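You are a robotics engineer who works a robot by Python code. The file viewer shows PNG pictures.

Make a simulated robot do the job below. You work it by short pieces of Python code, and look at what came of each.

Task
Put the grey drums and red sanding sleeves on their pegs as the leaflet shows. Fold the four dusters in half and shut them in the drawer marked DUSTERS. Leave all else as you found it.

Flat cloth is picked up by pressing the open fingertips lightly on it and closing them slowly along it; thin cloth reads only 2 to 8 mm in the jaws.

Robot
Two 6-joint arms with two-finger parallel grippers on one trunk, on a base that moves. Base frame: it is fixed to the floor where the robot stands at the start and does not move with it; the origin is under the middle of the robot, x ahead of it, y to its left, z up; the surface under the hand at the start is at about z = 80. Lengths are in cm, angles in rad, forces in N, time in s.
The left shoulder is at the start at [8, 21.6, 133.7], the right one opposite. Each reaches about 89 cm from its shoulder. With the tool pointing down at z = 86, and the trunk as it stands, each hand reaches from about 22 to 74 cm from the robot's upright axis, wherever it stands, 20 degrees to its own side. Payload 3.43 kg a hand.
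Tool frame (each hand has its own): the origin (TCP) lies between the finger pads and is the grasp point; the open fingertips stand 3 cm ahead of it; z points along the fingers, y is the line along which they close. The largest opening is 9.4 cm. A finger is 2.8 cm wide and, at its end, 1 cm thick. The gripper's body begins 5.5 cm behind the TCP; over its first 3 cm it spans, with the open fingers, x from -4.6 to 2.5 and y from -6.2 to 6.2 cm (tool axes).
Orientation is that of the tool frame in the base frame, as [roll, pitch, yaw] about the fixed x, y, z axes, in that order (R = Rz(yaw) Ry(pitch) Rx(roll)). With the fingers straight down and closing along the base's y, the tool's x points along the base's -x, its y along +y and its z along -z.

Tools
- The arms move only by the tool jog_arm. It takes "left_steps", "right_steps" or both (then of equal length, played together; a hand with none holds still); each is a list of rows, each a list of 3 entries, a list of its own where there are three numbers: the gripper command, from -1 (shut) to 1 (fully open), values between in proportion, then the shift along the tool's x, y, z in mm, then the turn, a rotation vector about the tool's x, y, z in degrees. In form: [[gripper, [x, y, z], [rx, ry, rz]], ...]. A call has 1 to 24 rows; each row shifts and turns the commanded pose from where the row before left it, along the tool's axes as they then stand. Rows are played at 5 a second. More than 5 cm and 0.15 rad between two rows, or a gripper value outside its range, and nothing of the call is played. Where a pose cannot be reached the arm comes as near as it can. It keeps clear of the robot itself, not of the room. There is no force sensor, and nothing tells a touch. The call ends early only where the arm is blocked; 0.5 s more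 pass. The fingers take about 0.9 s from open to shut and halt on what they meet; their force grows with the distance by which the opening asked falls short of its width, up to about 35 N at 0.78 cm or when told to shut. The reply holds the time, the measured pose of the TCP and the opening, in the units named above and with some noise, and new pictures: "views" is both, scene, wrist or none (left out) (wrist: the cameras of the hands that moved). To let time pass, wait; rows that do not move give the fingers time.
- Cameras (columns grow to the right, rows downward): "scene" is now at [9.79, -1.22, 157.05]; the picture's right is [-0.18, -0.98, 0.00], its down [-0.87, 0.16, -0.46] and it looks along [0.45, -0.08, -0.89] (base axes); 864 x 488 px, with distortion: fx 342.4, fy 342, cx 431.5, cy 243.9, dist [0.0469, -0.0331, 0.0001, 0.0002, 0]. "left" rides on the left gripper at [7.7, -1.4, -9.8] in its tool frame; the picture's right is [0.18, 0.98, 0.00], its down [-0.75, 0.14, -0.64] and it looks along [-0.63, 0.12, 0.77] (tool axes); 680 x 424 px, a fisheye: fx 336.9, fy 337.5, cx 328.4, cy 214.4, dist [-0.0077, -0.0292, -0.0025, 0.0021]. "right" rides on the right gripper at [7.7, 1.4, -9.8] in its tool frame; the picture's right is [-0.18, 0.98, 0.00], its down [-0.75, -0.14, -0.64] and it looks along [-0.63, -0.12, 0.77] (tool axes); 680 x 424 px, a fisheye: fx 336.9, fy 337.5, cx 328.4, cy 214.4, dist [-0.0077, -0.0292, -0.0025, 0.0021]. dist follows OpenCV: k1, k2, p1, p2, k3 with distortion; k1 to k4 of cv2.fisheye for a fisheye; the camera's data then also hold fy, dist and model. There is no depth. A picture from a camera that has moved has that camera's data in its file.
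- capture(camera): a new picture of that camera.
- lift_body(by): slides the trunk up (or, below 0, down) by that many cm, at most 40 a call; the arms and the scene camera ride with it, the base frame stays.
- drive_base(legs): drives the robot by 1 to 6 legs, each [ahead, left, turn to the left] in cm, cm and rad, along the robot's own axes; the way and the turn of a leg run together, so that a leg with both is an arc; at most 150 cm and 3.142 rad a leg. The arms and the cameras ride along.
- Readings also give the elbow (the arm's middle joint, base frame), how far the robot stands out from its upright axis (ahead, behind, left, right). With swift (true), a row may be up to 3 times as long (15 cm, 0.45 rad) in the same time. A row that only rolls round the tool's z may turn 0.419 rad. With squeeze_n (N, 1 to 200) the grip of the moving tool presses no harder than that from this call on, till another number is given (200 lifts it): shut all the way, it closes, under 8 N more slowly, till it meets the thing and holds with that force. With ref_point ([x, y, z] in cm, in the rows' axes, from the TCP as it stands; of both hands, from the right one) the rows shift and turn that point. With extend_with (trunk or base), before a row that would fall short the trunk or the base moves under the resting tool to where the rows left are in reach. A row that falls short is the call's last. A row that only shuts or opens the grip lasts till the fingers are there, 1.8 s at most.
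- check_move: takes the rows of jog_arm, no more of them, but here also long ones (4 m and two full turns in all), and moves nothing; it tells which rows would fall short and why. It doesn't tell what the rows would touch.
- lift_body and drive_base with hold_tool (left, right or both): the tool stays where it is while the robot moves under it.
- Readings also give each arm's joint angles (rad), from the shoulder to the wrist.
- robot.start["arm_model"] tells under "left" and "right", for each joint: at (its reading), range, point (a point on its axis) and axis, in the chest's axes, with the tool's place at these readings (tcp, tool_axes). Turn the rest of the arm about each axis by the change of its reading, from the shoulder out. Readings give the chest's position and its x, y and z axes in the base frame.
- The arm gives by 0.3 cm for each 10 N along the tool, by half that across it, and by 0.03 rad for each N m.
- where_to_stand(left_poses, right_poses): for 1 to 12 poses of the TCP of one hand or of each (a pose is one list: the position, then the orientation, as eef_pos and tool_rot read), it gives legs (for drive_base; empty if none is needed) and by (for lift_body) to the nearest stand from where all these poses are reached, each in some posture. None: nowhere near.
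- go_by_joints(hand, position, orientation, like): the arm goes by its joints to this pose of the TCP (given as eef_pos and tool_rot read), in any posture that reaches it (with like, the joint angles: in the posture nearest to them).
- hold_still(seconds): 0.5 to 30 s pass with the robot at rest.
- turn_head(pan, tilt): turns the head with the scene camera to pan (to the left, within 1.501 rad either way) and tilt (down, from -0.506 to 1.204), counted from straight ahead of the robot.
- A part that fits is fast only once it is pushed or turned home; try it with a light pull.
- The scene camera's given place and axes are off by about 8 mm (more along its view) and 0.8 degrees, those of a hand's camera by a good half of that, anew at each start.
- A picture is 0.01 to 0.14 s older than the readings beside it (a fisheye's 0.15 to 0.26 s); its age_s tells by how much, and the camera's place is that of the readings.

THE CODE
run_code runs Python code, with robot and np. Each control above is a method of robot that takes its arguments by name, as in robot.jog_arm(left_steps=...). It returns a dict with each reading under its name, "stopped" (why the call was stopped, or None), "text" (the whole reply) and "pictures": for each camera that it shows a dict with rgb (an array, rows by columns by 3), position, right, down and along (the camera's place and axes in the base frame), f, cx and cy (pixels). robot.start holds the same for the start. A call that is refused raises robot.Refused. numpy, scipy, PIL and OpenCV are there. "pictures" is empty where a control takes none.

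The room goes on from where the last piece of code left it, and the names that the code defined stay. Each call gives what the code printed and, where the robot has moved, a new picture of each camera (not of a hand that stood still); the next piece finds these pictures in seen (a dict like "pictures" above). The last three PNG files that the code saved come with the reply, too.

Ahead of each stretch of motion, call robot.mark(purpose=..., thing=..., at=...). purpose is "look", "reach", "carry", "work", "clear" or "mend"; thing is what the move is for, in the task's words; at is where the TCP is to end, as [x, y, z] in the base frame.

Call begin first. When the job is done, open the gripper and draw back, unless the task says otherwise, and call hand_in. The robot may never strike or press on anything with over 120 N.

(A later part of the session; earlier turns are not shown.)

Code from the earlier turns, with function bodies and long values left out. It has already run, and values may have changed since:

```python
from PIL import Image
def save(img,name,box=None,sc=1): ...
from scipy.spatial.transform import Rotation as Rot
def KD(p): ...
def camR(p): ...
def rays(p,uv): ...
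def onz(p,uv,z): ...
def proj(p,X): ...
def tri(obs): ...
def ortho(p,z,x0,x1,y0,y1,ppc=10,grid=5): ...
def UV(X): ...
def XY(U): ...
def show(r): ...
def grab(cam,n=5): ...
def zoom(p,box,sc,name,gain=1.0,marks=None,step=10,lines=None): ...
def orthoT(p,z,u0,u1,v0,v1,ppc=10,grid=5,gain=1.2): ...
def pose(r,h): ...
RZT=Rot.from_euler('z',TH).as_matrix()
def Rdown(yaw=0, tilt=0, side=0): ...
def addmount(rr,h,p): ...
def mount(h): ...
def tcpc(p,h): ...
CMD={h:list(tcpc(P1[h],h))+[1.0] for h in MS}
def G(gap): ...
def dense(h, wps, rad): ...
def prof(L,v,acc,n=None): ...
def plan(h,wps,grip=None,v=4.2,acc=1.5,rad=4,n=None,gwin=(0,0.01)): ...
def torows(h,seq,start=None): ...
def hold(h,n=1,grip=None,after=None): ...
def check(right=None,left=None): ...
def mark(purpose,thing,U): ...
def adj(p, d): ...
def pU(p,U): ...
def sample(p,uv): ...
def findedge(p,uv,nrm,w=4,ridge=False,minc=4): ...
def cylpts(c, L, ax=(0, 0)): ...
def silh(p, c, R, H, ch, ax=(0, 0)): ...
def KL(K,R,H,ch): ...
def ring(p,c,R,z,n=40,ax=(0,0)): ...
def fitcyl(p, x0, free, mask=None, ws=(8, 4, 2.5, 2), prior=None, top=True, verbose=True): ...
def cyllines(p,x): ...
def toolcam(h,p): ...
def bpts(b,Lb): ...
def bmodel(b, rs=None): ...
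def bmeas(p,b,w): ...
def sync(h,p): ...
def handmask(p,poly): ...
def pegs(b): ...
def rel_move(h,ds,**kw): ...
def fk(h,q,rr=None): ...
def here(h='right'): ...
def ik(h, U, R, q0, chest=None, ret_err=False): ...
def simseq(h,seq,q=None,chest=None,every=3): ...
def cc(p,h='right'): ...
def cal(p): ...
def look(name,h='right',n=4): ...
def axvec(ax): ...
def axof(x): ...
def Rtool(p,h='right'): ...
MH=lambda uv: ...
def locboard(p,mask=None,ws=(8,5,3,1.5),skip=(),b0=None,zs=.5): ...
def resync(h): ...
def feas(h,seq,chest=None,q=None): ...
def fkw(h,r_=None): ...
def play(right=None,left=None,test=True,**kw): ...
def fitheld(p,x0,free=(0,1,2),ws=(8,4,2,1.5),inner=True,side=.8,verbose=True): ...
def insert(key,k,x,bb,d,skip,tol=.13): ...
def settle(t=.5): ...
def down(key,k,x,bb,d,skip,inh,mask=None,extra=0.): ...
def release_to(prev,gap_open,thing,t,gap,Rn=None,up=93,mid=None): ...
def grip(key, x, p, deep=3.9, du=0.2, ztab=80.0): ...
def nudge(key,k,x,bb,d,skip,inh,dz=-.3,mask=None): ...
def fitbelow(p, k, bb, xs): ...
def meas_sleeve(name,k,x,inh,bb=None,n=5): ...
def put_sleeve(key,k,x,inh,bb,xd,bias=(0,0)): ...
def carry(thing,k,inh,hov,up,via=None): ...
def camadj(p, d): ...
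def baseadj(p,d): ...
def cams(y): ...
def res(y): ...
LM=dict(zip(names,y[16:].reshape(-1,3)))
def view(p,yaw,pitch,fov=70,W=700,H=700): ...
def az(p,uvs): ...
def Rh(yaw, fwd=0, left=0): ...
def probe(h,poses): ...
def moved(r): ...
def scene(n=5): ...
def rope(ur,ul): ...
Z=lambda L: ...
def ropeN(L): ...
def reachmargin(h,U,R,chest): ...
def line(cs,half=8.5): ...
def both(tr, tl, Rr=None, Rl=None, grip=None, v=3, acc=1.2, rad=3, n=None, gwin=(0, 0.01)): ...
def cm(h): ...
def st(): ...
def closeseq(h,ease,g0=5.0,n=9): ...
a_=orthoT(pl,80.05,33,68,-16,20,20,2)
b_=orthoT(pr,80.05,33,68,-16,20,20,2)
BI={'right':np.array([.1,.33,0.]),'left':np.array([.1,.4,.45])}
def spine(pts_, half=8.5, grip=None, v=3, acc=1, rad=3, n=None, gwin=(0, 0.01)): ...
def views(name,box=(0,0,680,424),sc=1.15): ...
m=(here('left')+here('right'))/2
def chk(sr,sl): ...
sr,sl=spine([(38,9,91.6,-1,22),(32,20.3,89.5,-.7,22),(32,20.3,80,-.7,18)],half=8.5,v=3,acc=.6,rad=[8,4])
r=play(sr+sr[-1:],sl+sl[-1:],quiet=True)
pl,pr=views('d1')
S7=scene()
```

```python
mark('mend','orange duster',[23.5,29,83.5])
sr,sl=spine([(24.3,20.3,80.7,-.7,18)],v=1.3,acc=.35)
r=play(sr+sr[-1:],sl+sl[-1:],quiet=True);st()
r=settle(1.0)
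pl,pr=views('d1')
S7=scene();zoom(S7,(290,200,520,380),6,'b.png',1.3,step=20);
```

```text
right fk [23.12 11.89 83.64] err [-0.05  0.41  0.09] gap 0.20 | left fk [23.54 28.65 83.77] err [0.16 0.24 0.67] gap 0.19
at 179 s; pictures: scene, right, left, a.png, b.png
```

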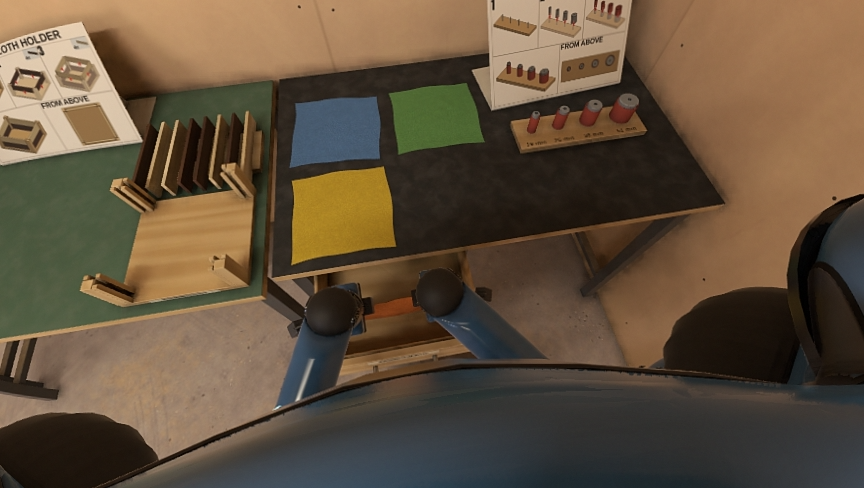

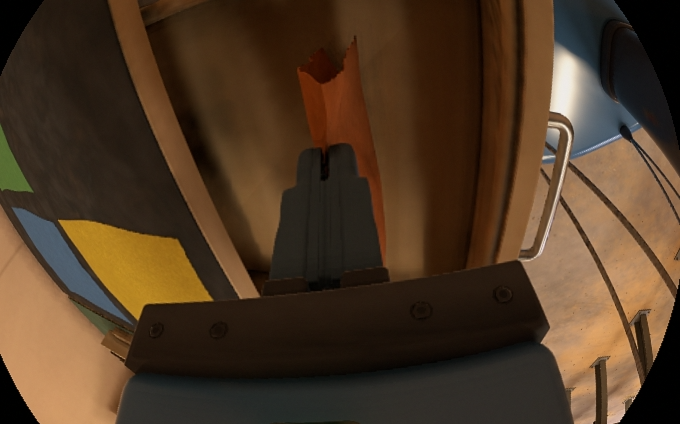

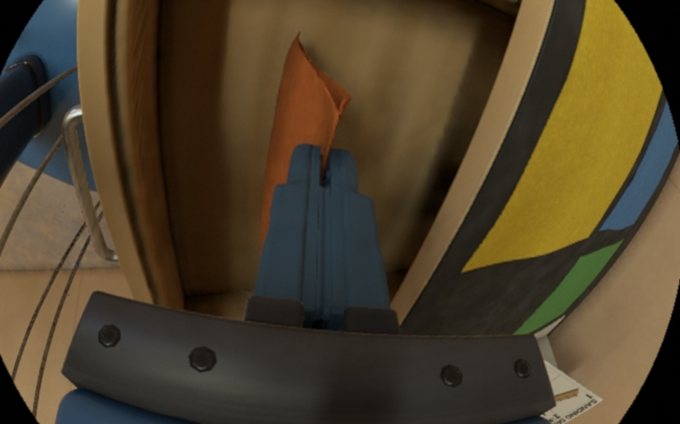

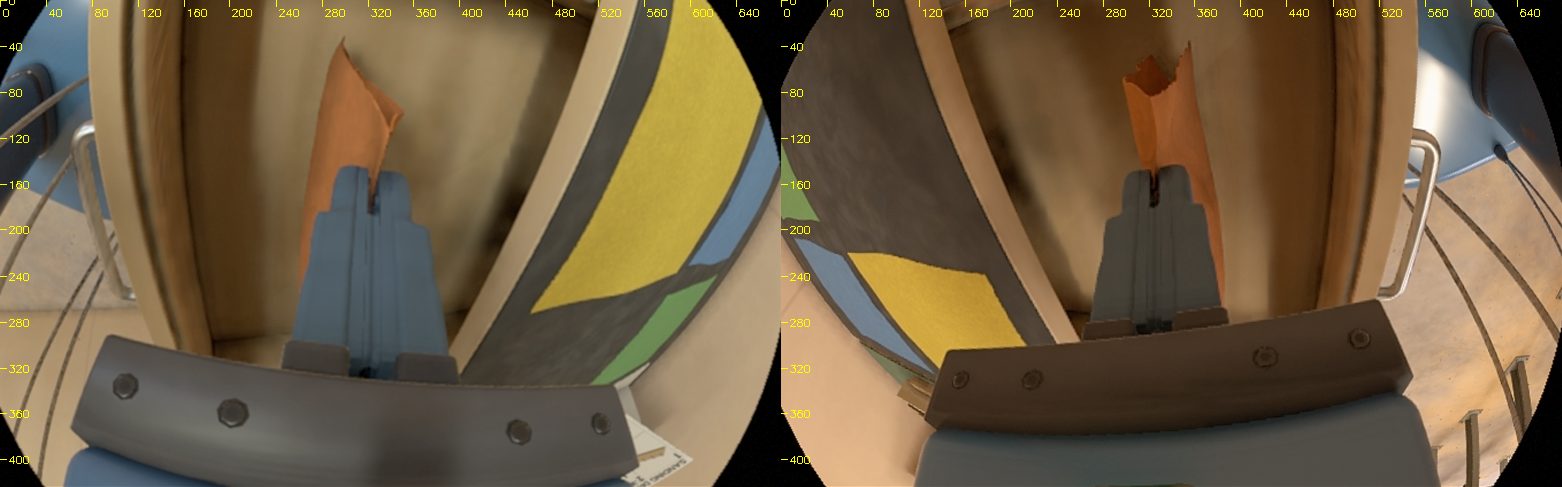

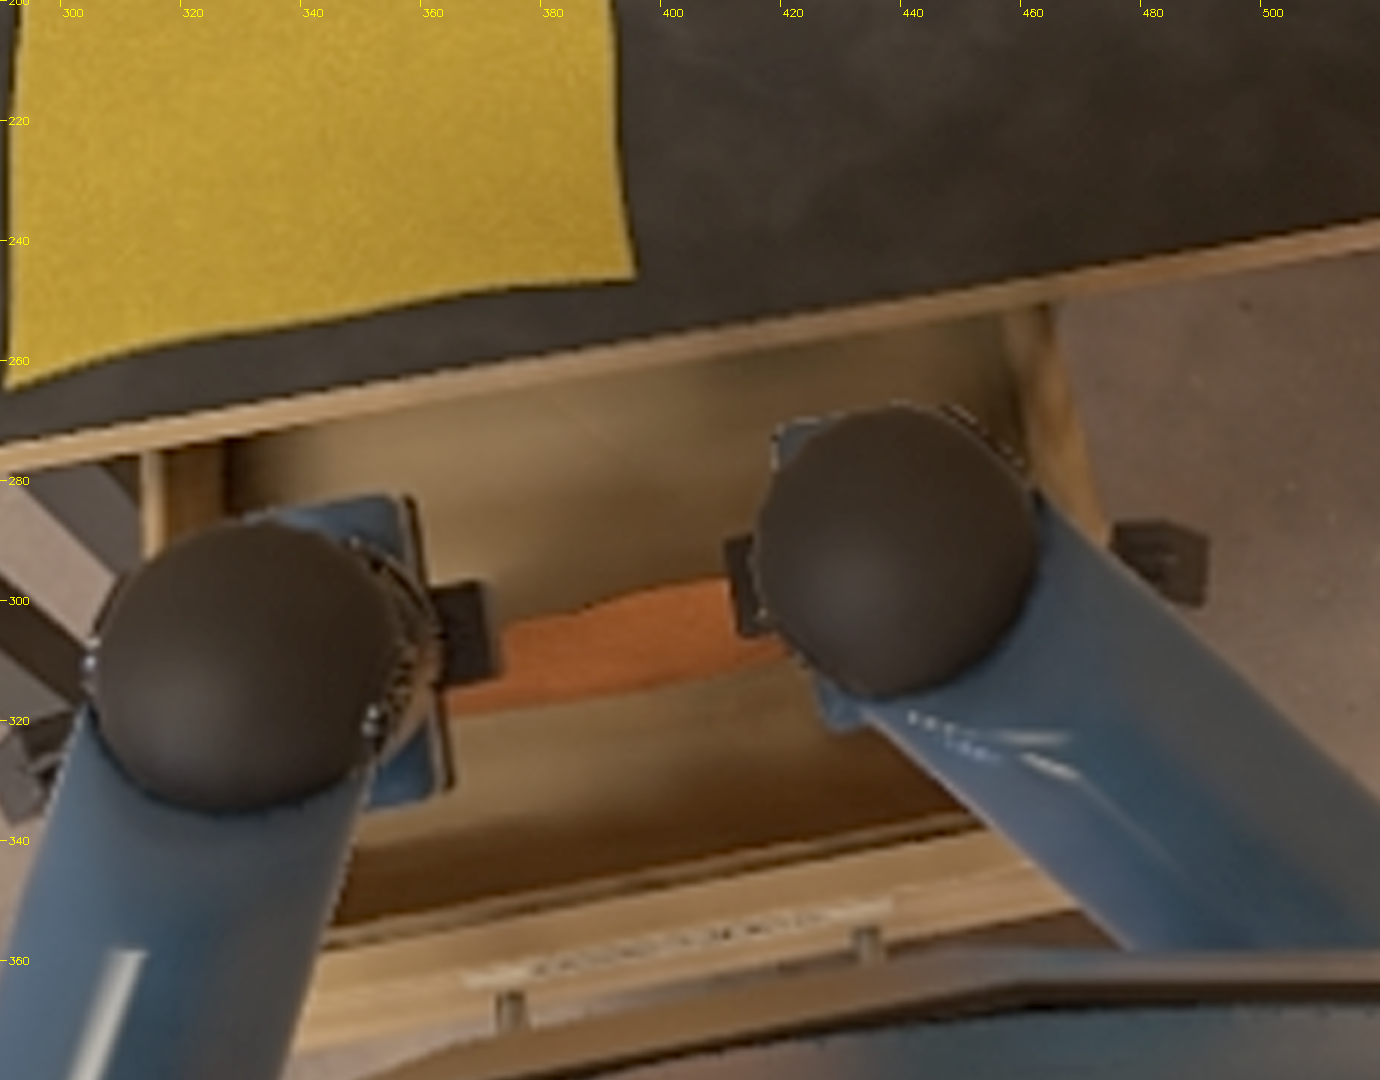

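```python
st()
print(BI)
```

```text
right fk [23.19 11.95 83.7 ] err [0.02 0.47 0.15] gap 0.20 | left fk [23.48 28.68 83.68] err [0.1  0.27 0.58] gap 0.19
{'right': array([0.1 , 0.33, 0.  ]), 'left': array([0.1 , 0.4 , 0.45])}
at 179 s; pictures: none, as the robot has not moved
```

```python
s=scene(5);Image.fromarray(zoom(s,(150,100,864,488),1.8,None,1.2,step=40)).save('s.png')
pl,pr=views('pre')
```

```text
Traceback (most recent call last):
  File "code23", line 10, in look
    V[name]=cc(grab(h,n),h);V[name]['tcp']=here(h);return V[name]
            ~~^^^^^^^^^^^^^
  File "code23", line 6, in cc
    q=dict(p);mt,mR=MT[h];R=camR(p)@mR.T;q['position']=fkw(h)[0]+R@(mt+CAMOFF[h])
                                                       ~~~^^^
  File "code37", line 5, in fkw
    r_=r_ or LOG[-1];t,R=fk(h,r_[h+'_joint angles'])
                         ~~^^^^^^^^^^^^^^^^^^^^^^^^^
  File "code18", line 6, in fk
    m=s['arm_model'][h];t=np.array(m['tcp'],float);R=np.array(m['tool_axes'],float).T;pts=[np.array(a,float) for a in m['point']]
      ~^^^^^^^^^^^^^
KeyError: 'arm_model'
at 179 s; pictures: s.png
```

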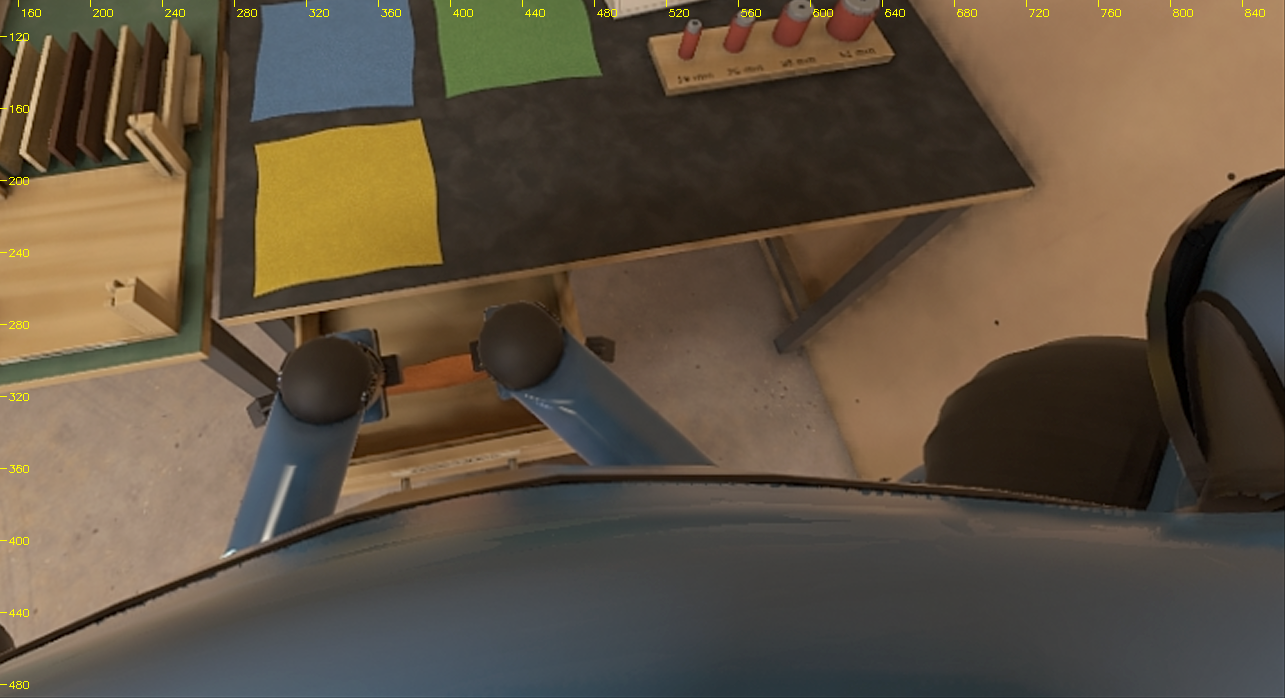

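```python
s=robot.start
st()
pl,pr=views('pre')
```

```text
right fk [23.19 11.95 83.7 ] err [0.02 0.47 0.15] gap 0.20 | left fk [23.48 28.68 83.68] err [0.1  0.27 0.58] gap 0.19
at 179 s; pictures: a.png
```

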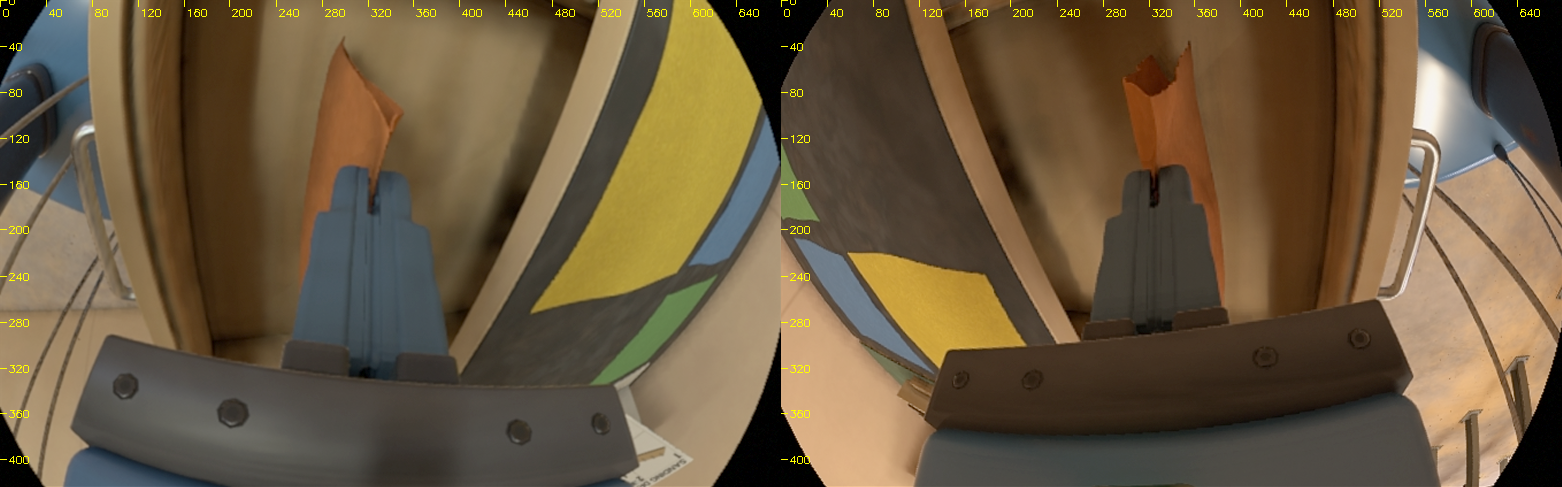

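```python
print(UV(pl['position']),UV(pr['position']))
def seg(a,b,n=20): return np.linspace(a,b,n)
for nm,p in(('l',pl),('r',pr)):
    L=[]
    for z in (67,):
        L+= [pU(p,seg((15.5,2.4,z),(15.5,38.7,z))),pU(p,seg((15.5,2.4,z),(45,2.1,z))),pU(p,seg((15.5,38.7,z),(45,38.4,z)))]
    zoom(p,(60,0,600,330),2.6,nm+'.png',2.0,step=20,lines=L)
```

```text
[19.9  36.35 91.52] [18.82  3.71 92.91]
at 179 s; pictures: l.png, r.png
```

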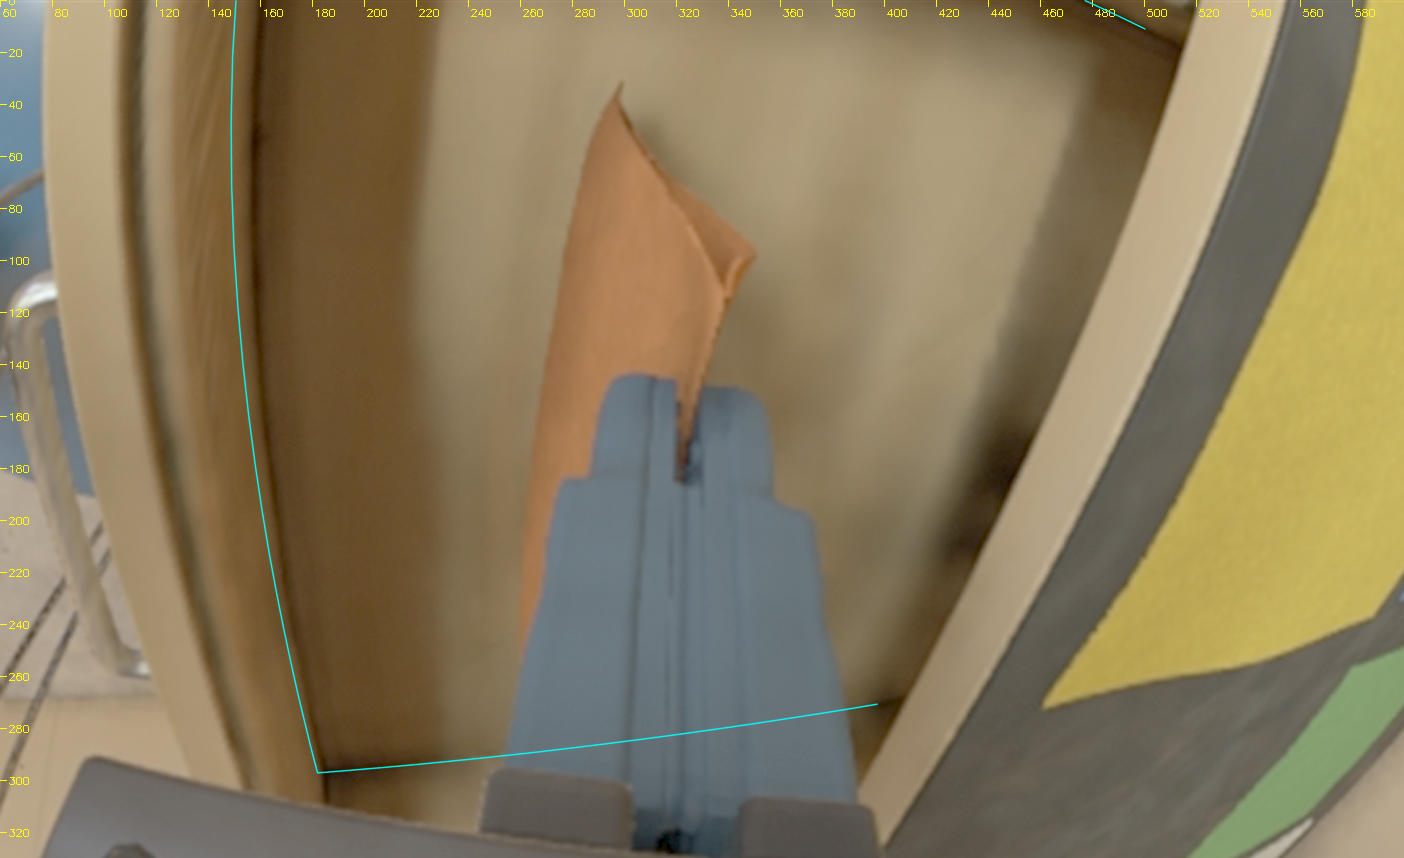

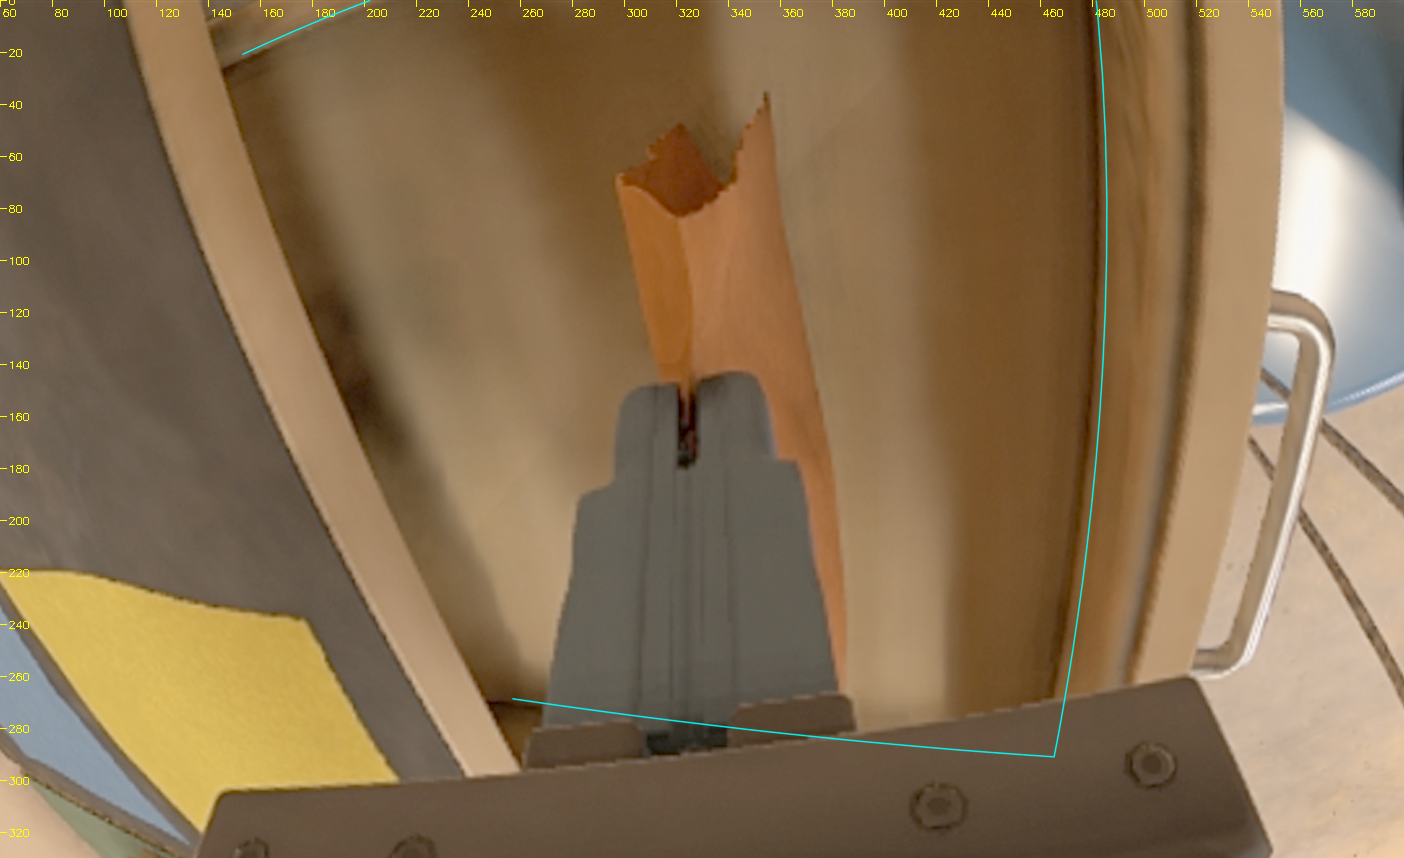

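```python
for z in (65.5,66,66.5,67,67.5):
    print(z,'Rwall: Lcam',UV(onz(pl,[(513,18),(495,6)],z))[:,:2].round(1).tolist(),'Rcam',UV(onz(pr,[(250,270),(265,272)],z))[:,:2].round(1).tolist())
    print(z,'Lwall: Rcam',UV(onz(pr,[(148,26),(170,16)],z))[:,:2].round(1).tolist(),'Lcam',UV(onz(pl,[(402,269),(190,295)],z))[:,:2].round(1).tolist())
    print('   front',UV(onz(pl,[(159,60),(183,290)],z))[:,:2].round(1).tolist(),UV(onz(pr,[(481,60),(467,260)],z))[:,:2].round(1).tolist())
```

```text
65.5 Rwall: Lcam [[48.7, 38.4], [45.6, 38.8]] Rcam [[48.1, 41.1], [45.3, 41.0]]
65.5 Lwall: Rcam [[47.5, 2.3], [43.9, 2.4]] Lcam [[47.3, 0.2], [16.4, 0.6]]
   front [[16.1, 29.6], [15.6, 1.8]] [[15.7, 11.1], [15.8, 34.5]]
66 Rwall: Lcam [[48.2, 38.4], [45.1, 38.7]] Rcam [[47.6, 40.4], [44.8, 40.3]]
66 Lwall: Rcam [[47.0, 2.3], [43.5, 2.4]] Lcam [[46.8, 0.9], [16.4, 1.3]]
   front [[16.1, 29.7], [15.7, 2.5]] [[15.7, 10.9], [15.8, 34.0]]
66.5 Rwall: Lcam [[47.6, 38.4], [44.6, 38.7]] Rcam [[47.0, 39.7], [44.3, 39.7]]
66.5 Lwall: Rcam [[46.5, 2.4], [43.0, 2.4]] Lcam [[46.2, 1.6], [16.5, 2.0]]
   front [[16.2, 29.8], [15.8, 3.1]] [[15.8, 10.8], [15.9, 33.4]]
67 Rwall: Lcam [[47.1, 38.3], [44.1, 38.6]] Rcam [[46.5, 39.0], [43.8, 39.0]]
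67 Lwall: Rcam [[46.0, 2.4], [42.6, 2.4]] Lcam [[45.7, 2.3], [16.6, 2.7]]
   front [[16.3, 30.0], [15.9, 3.8]] [[15.8, 10.7], [15.9, 32.8]]
67.5 Rwall: Lcam [[46.5, 38.3], [43.6, 38.6]] Rcam [[46.0, 38.3], [43.3, 38.3]]
67.5 Lwall: Rcam [[45.4, 2.4], [42.1, 2.4]] Lcam [[45.2, 3.0], [16.6, 3.4]]
   front [[16.4, 30.1], [15.9, 4.5]] [[15.9, 10.5], [16.0, 32.3]]
at 179 s; pictures: none, as the robot has not moved
```

```python
for h,p,pts_ in(('left',pl,[(92,291),(540,333),(62,372),(553,400)]),('right',pr,[(146,304),(520,260),(550,322),(125,360)])):
    P,R=fkw(h);o=R.T@(p['position']-P)
    for uv in pts_:
        d=R.T@rays(p,[uv])[0]
        print(h,uv,'at z=-5.5',(o+d*(-5.5-o[2])/d[2]).round(2),'at x=2.5',(o+d*(2.5-o[0])/d[0]).round(2))
for ln in (18,14,10,6):
    for u,z in((22.5,68),(24,68),(25,68)):
        sr,sl=spine([(32,20.4,78.6,-.7,18),(u,20.4,z,-.7,ln)])
        print(ln,u,z,len(feas('right',sr)),len(feas('left',sl)),simseq('right',sr[-1:],every=99).round(2) if 0 else '')
```

```text
left (92, 291) at z=-5.5 [ 2.43 -4.73 -5.5 ] at x=2.5 [ 2.5  -4.68 -5.54]
left (540, 333) at z=-5.5 [ 2.49  4.94 -5.5 ] at x=2.5 [ 2.5   4.93 -5.51]
left (62, 372) at z=-5.5 [ -5.67 -10.33  -5.5 ] at x=2.5 [ 2.5  -4.64 -7.37]
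left (553, 400) at z=-5.5 [-4.56 12.44 -5.5 ] at x=2.5 [ 2.5   4.66 -7.26]
right (146, 304) at z=-5.5 [ 2.4  -4.71 -5.5 ] at x=2.5 [ 2.5  -4.6  -5.58]
right (520, 260) at z=-5.5 [ 2.32  4.84 -5.5 ] at x=2.5 [ 2.5   4.74 -5.63]
right (550, 322) at z=-5.5 [-1.53  7.17 -5.5 ] at x=2.5 [ 2.5   4.79 -7.37]
right (125, 360) at z=-5.5 [-1.37 -8.71 -5.5 ] at x=2.5 [ 2.5  -4.68 -7.32]
18 22.5 68 0 0 
18 24 68 0 0 
18 25 68 0 0 
14 22.5 68 0 0 
14 24 68 0 0 
14 25 68 0 0 
10 22.5 68 0 0 
10 24 68 0 0 
10 25 68 0 0 
6 22.5 68 0 0 
6 24 68 0 0 
6 25 68 0 0
at 179 s; pictures: none, as the robot has not moved
```

```python
BI['left']=np.array([.1,.33,.55]);BI['right']=np.array([.05,.4,.1])
mark('carry','orange duster',(32.3,20.4,81.6))
sr,sl=spine([(33.4,20.4,78.9,-.7,23)],v=1.4,acc=.35)
print(len(sr))
r=play(sr+hold('right',1,after=sr),sl+hold('left',1,after=sl),quiet=True)
st();pl,pr=views('o1')
```

```text
11
right fk [31.98 11.88 81.66] err [-0.09  0.36  0.1 ] gap 0.20 | left fk [32.39 28.85 81.63] err [0.16 0.27 0.52] gap 0.19
at 182 s; pictures: scene, right, left, a.png
```

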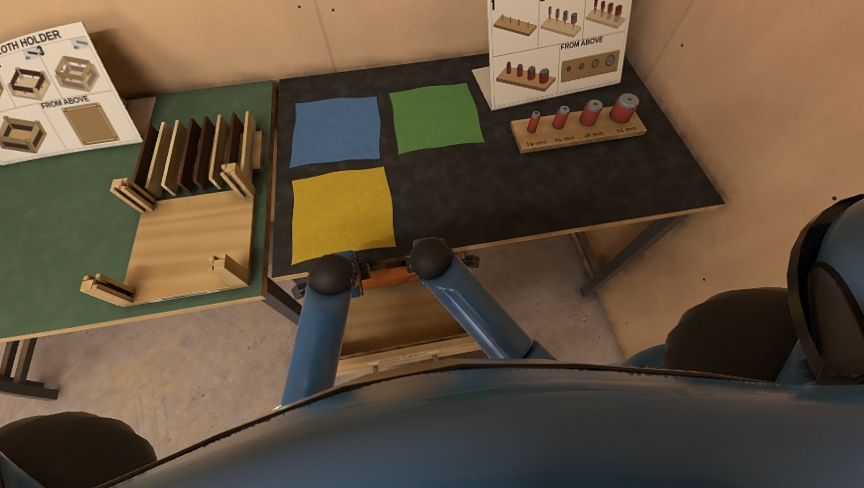

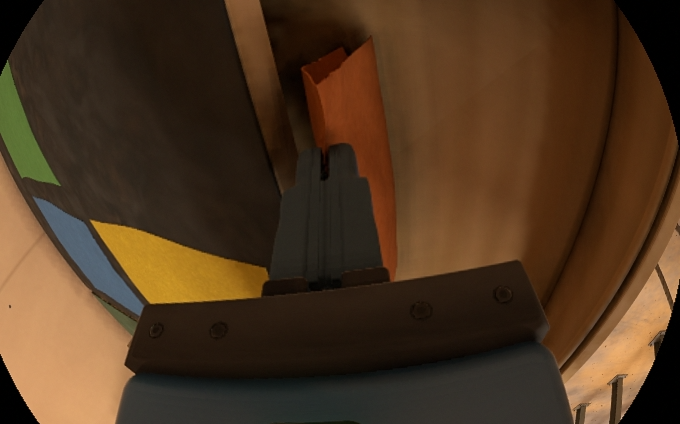

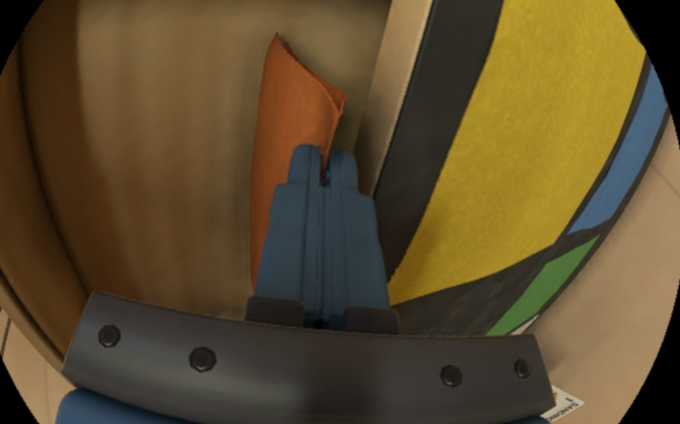

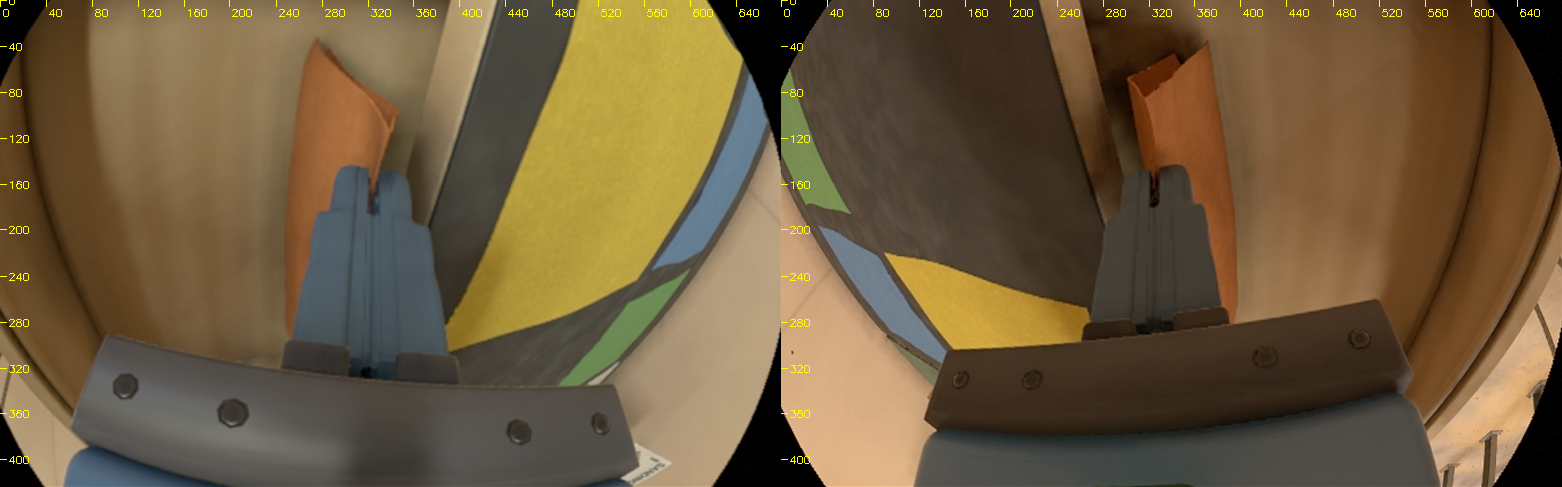

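```python
mark('work','orange duster',(22.6,20.4,71.2))
sr,sl=spine([(32.7,20.4,77.3,-.7,22),(28.8,20.4,74.4,-.7,16)],v=1.2,acc=.4,rad=1)
print(len(sr))
r=play(sr+hold('right',1,after=sr),sl+hold('left',1,after=sl),quiet=True)
st();pl,pr=views('o2')
```

```text
8
right fk [27.65 11.92 77.14] err [-0.17  0.41 -0.04] gap 0.20 | left fk [28.3  28.89 77.16] err [0.32 0.31 0.42] gap 0.19
at 184 s; pictures: scene, right, left, a.png
```

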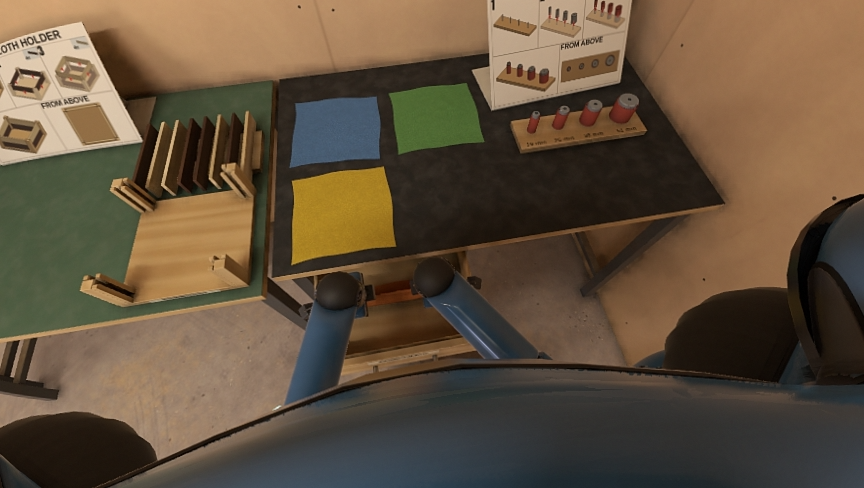

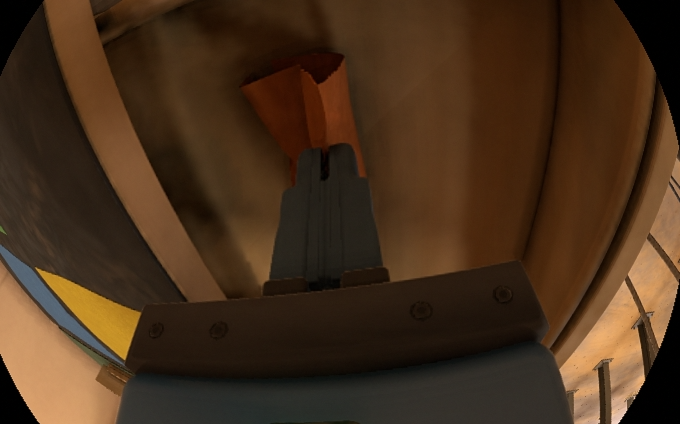

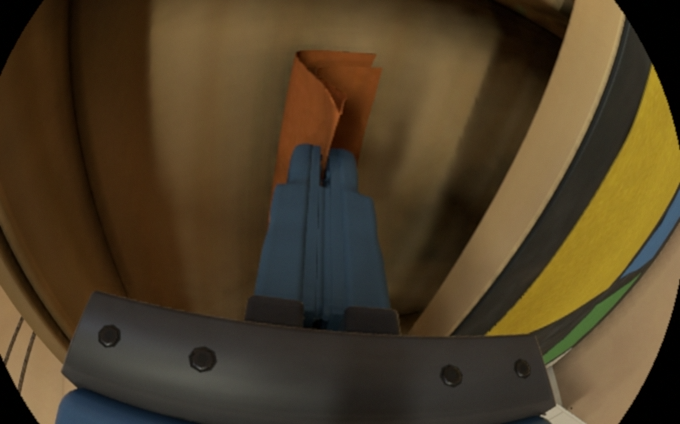

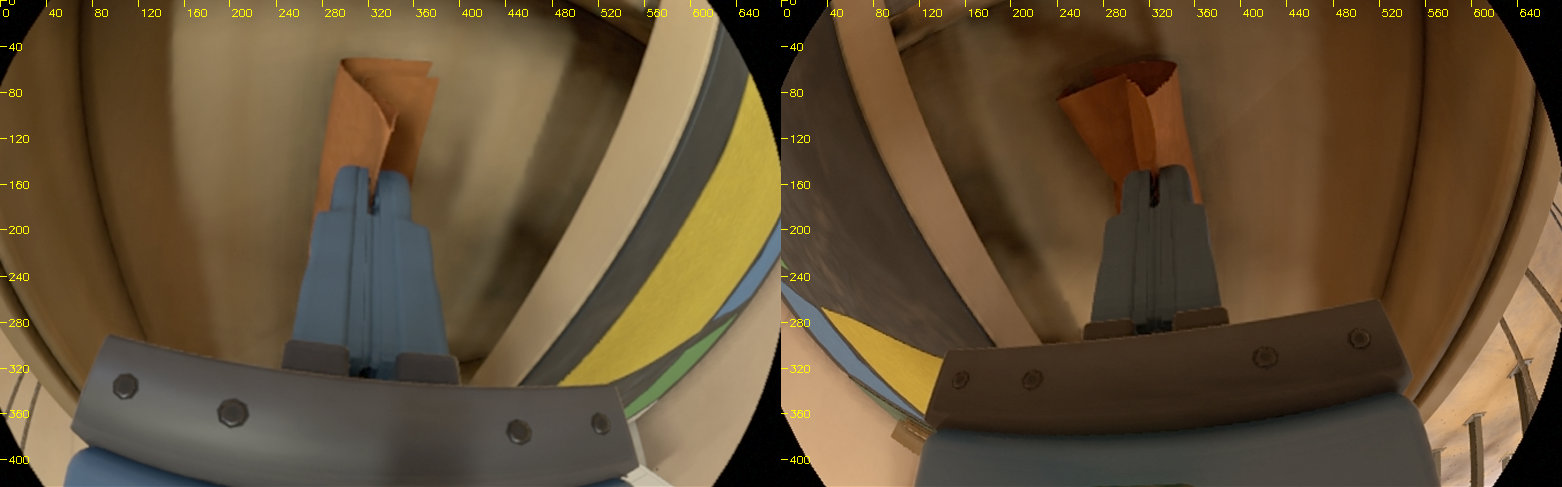

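```python
BI['left']=np.array([.3,.33,.4]);BI['right']=np.array([-.15,.4,-.05])
sr,sl=spine([(24.6,20.4,70.8,-.7,10),(22.8,20.4,68.3,-.7,7)],v=1.3,acc=.45,rad=1.5)
print(len(sr))
r=play(sr+hold('right',1,after=sr),sl+hold('left',1,after=sl),quiet=True)
st();pl,pr=views('o3')
```

```text
9
right fk [22.26 11.89 71.25] err [-0.22  0.38 -0.08] gap 0.20 | left fk [22.48 28.79 71.34] err [0.24 0.22 0.46] gap 0.19
at 186 s; pictures: scene, right, left, a.png
```

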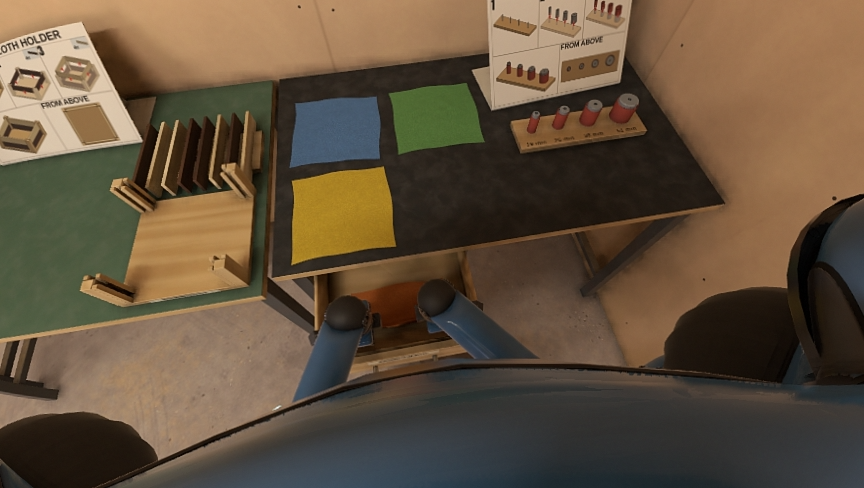

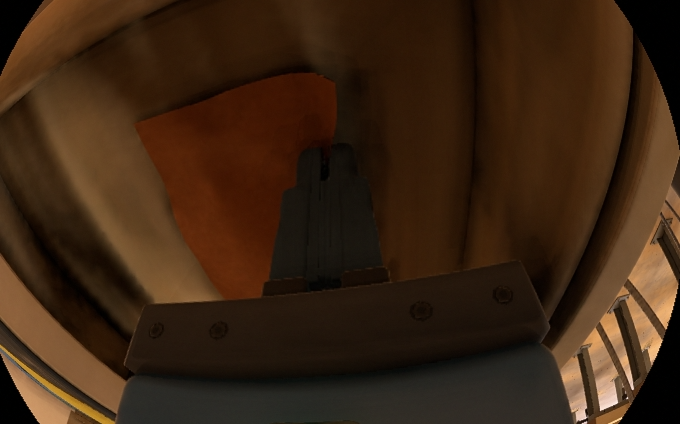

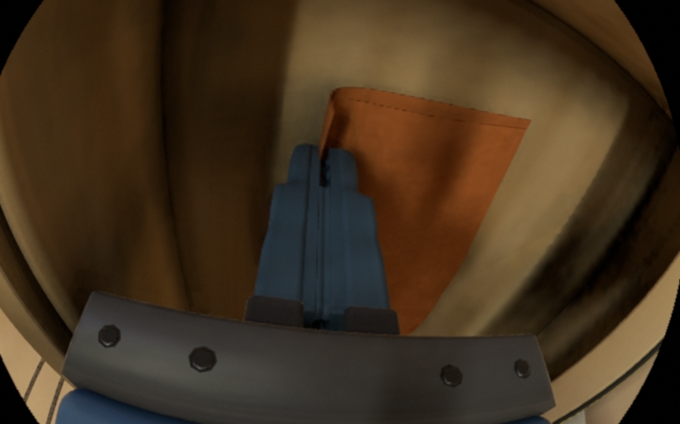

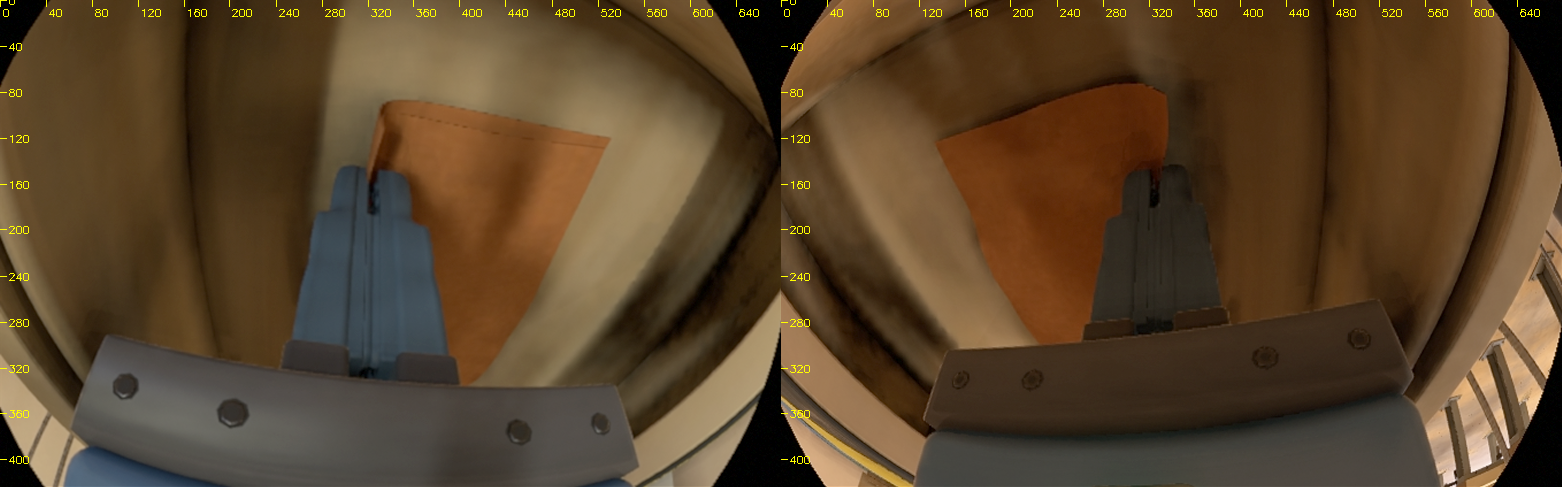

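```python
def letgo(u,v,z,ya=-.7,top=None):
    a,b=spine([(u-1.2,v,z+.1,ya,0)],grip=G(2.6),v=.5,acc=.4,n=4,gwin=(0,.6))
    keep={h:list(CMD[h]) for h in CMD}
    CMD['right']=list(a[-1]);CMD['left']=list(b[-1])
    try: c,d=spine([(u-2.4,v,z+1.8,ya,1),(u-2.,v,z+5,ya,6)]+(top or []),v=2.5,acc=.6,rad=1.2)
    finally:
        for h in keep: CMD[h]=keep[h]
    return a+hold('right',1,after=a)+c,b+hold('left',1,after=b)+d
mark('clear','orange duster',(23,20.4,83))
sr,sl=letgo(22.8,20.4,68.3,top=[(24,20.4,80,-.7,16)])
print(len(sr),feas('right',sr),feas('left',sl))
r=play(sr+hold('right',1,after=sr),sl+hold('left',1,after=sl),quiet=True)
st();pl,pr=views('o4')
```

```text
14 [] []
right fk [22.97 11.97 82.97] err [-0.25  0.46  0.03] gap 2.56 | left fk [22.98 29.06 83.04] err [-0.    0.48  0.55] gap 2.58
at 189 s; pictures: scene, right, left, a.png
```

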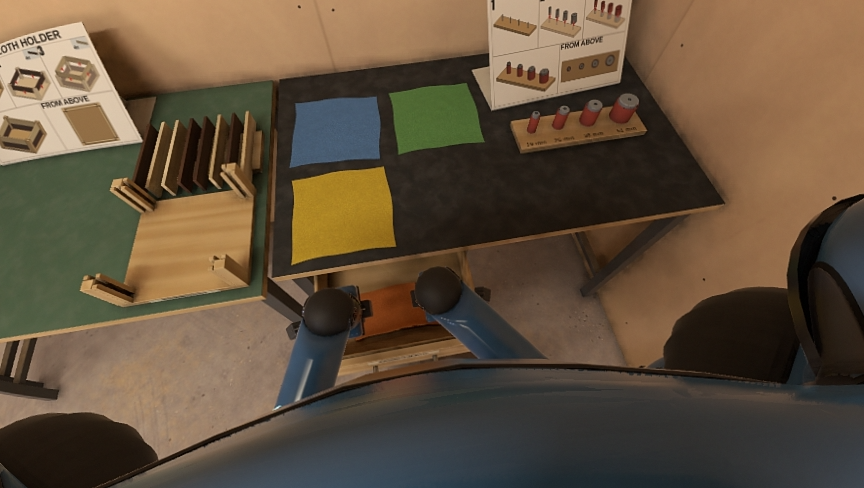

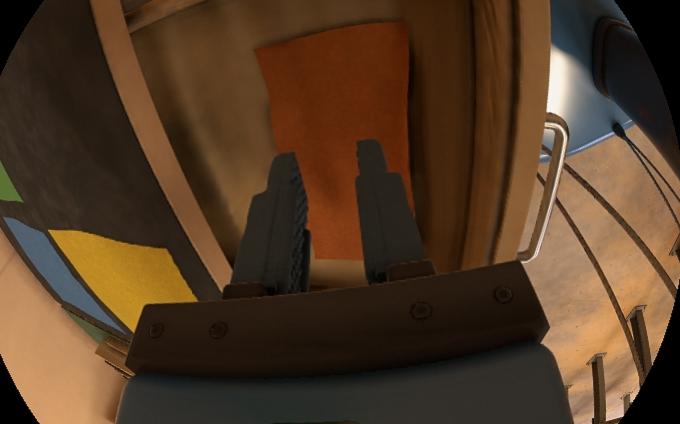

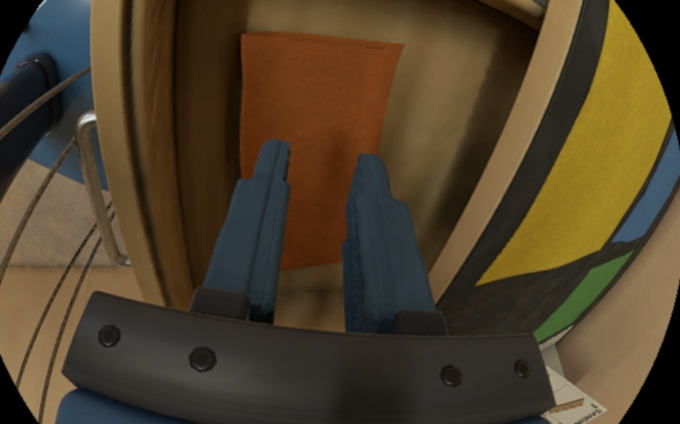

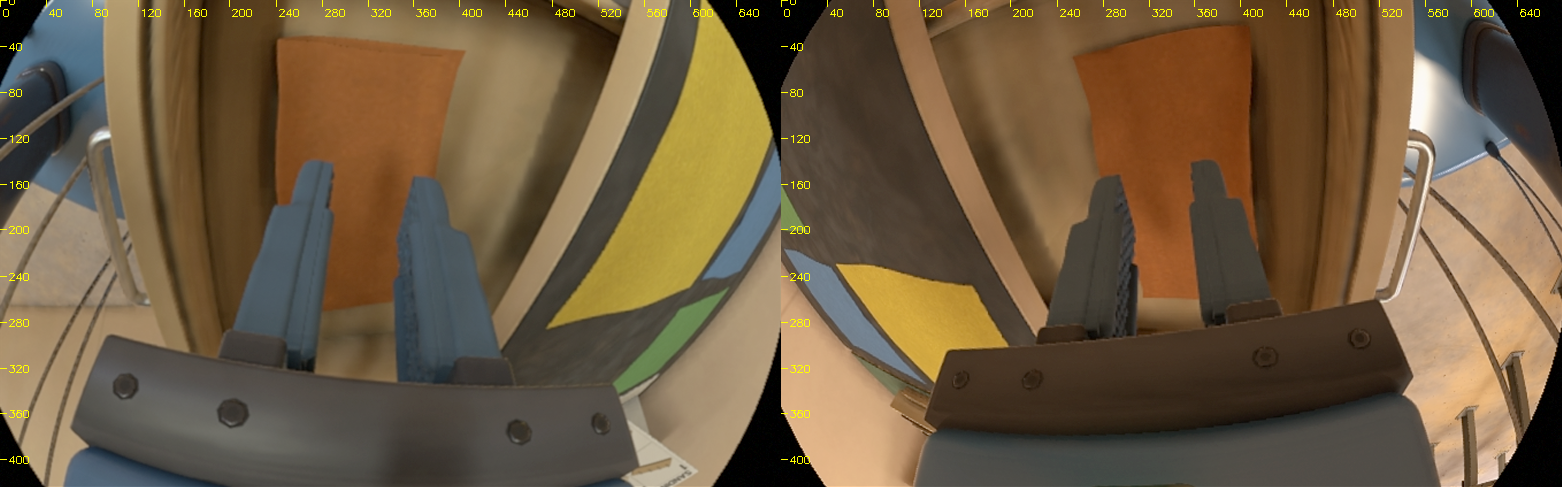

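```python
Image.fromarray(np.hstack([orthoT(pl,67.4,14,40,2,40,16,5,1.8),orthoT(pr,67.4,14,40,2,40,16,5,1.8)])).save('a.png')
m,d,ya=line([LM['y'+k] for k in('NL','NR','FL','FR')]);print(m,d,ya)
sr,sl=spine([(29,22,85,0,14),(m[0]+.2,m[1],84.5,ya,0),(m[0]+.2,m[1],83,ya,0)],grip=G(5.0),v=4,acc=1.2,rad=3,gwin=(0,.5))
print(len(sr),feas('right',sr),feas('left',sl))
q=simseq('right',sr);q=simseq('left',sl)
chk(sr,sl)
```

```text
[50.76 30.75] [-0.01  1.  ] 0.408779406531101
12 [] []
0 [23.7 11.7 83.4] [-0.7  -0.23  0.    2.17 -0.18 -1.72 -0.92] err 0.00 dq 0.03
3 [30.3 13.8 87.9] [-0.61  0.01  0.    2.09 -0.14 -1.89 -1.03] err 0.00 dq 0.11
6 [40.3 17.7 87.7] [-0.53  0.34  0.    1.66 -0.06 -1.89 -1.09] err 0.00 dq 0.16
9 [49.5 21.2 87.5] [-0.48  0.69  0.    1.07  0.   -1.76 -1.11] err 0.00 dq 0.21
11 [51.2 21.9 86. ] [-0.48  0.76  0.    0.89  0.   -1.65 -1.11] err 0.00 dq 0.04
0 [23.5 28.7 83. ] [-0.44 -0.37  0.    2.26 -0.12 -1.64 -1.15] err 0.00 dq 0.02
3 [29.9 30.9 87.4] [-0.25 -0.15  0.    2.24 -0.06 -1.86 -1.33] err 0.00 dq 0.10
6 [39.9 34.8 87.3] [-0.07  0.16  0.    1.9  -0.01 -1.94 -1.48] err 0.00 dq 0.13
9 [48.9 38.3 87.1] [ 0.01  0.46  0.    1.46  0.   -1.91 -1.56] err 0.00 dq 0.15
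11 [50.6 38.9 85.6] [ 0.03  0.5   0.    1.34  0.   -1.84 -1.58] err 0.00 dq 0.02
12 [] [] every row is in reach
at 189 s; pictures: scene, a.png
```

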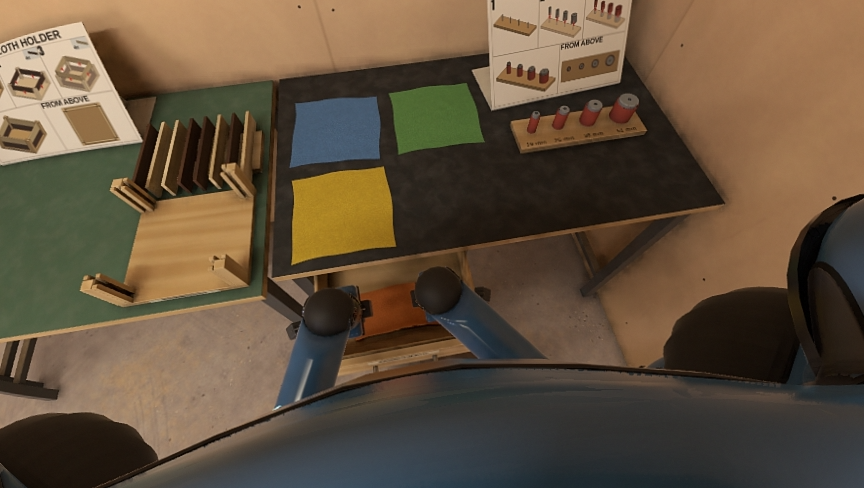

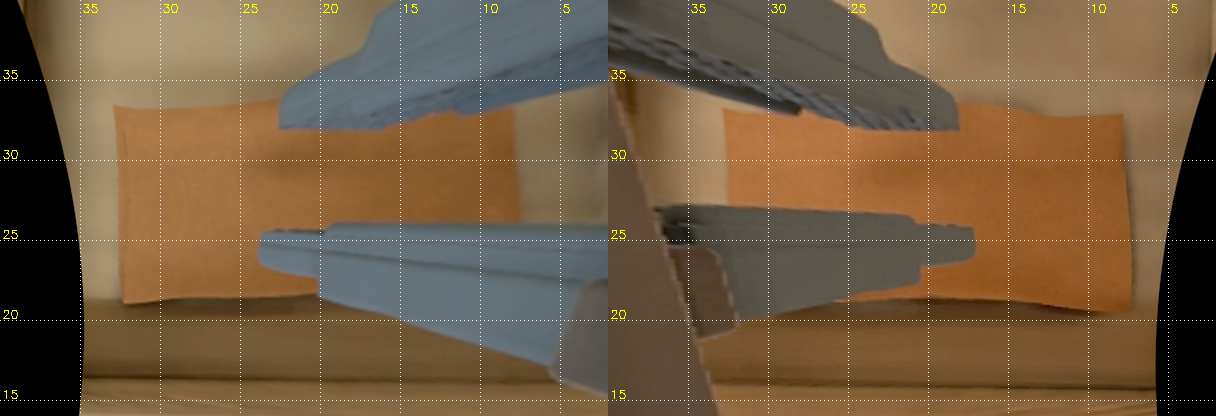

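```python
BI['left']=np.array([.1,.4,.55]);BI['right']=np.array([.1,.33,0.])
mark('reach','yellow duster',(m[0]+.2,m[1],83.1))
sr,sl=spine([(29,22,85,0,14),(m[0]-1,m[1],84.5,ya,0),(m[0]+.2,m[1],82.6,ya,0)],grip=G(5.0),v=4,acc=1.2,rad=3,gwin=(0,.5))
r=play(sr+hold('right',1,after=sr),sl+hold('left',1,after=sl),quiet=True)
st();pl,pr=views('y0')
Image.fromarray(np.hstack([orthoT(pl,80.15,35,67,15,47,20,5,1.3),orthoT(pr,80.15,35,67,15,47,20,5,1.3)])).save('b.png')
```

```text
right fk [50.88 22.29 85.23] err [-0.04  0.37 -0.37] gap 4.95 | left fk [50.75 39.42 85.54] err [-0.05  0.56  0.49] gap 5.01
at 192 s; pictures: scene, right, left, a.png, b.png
```

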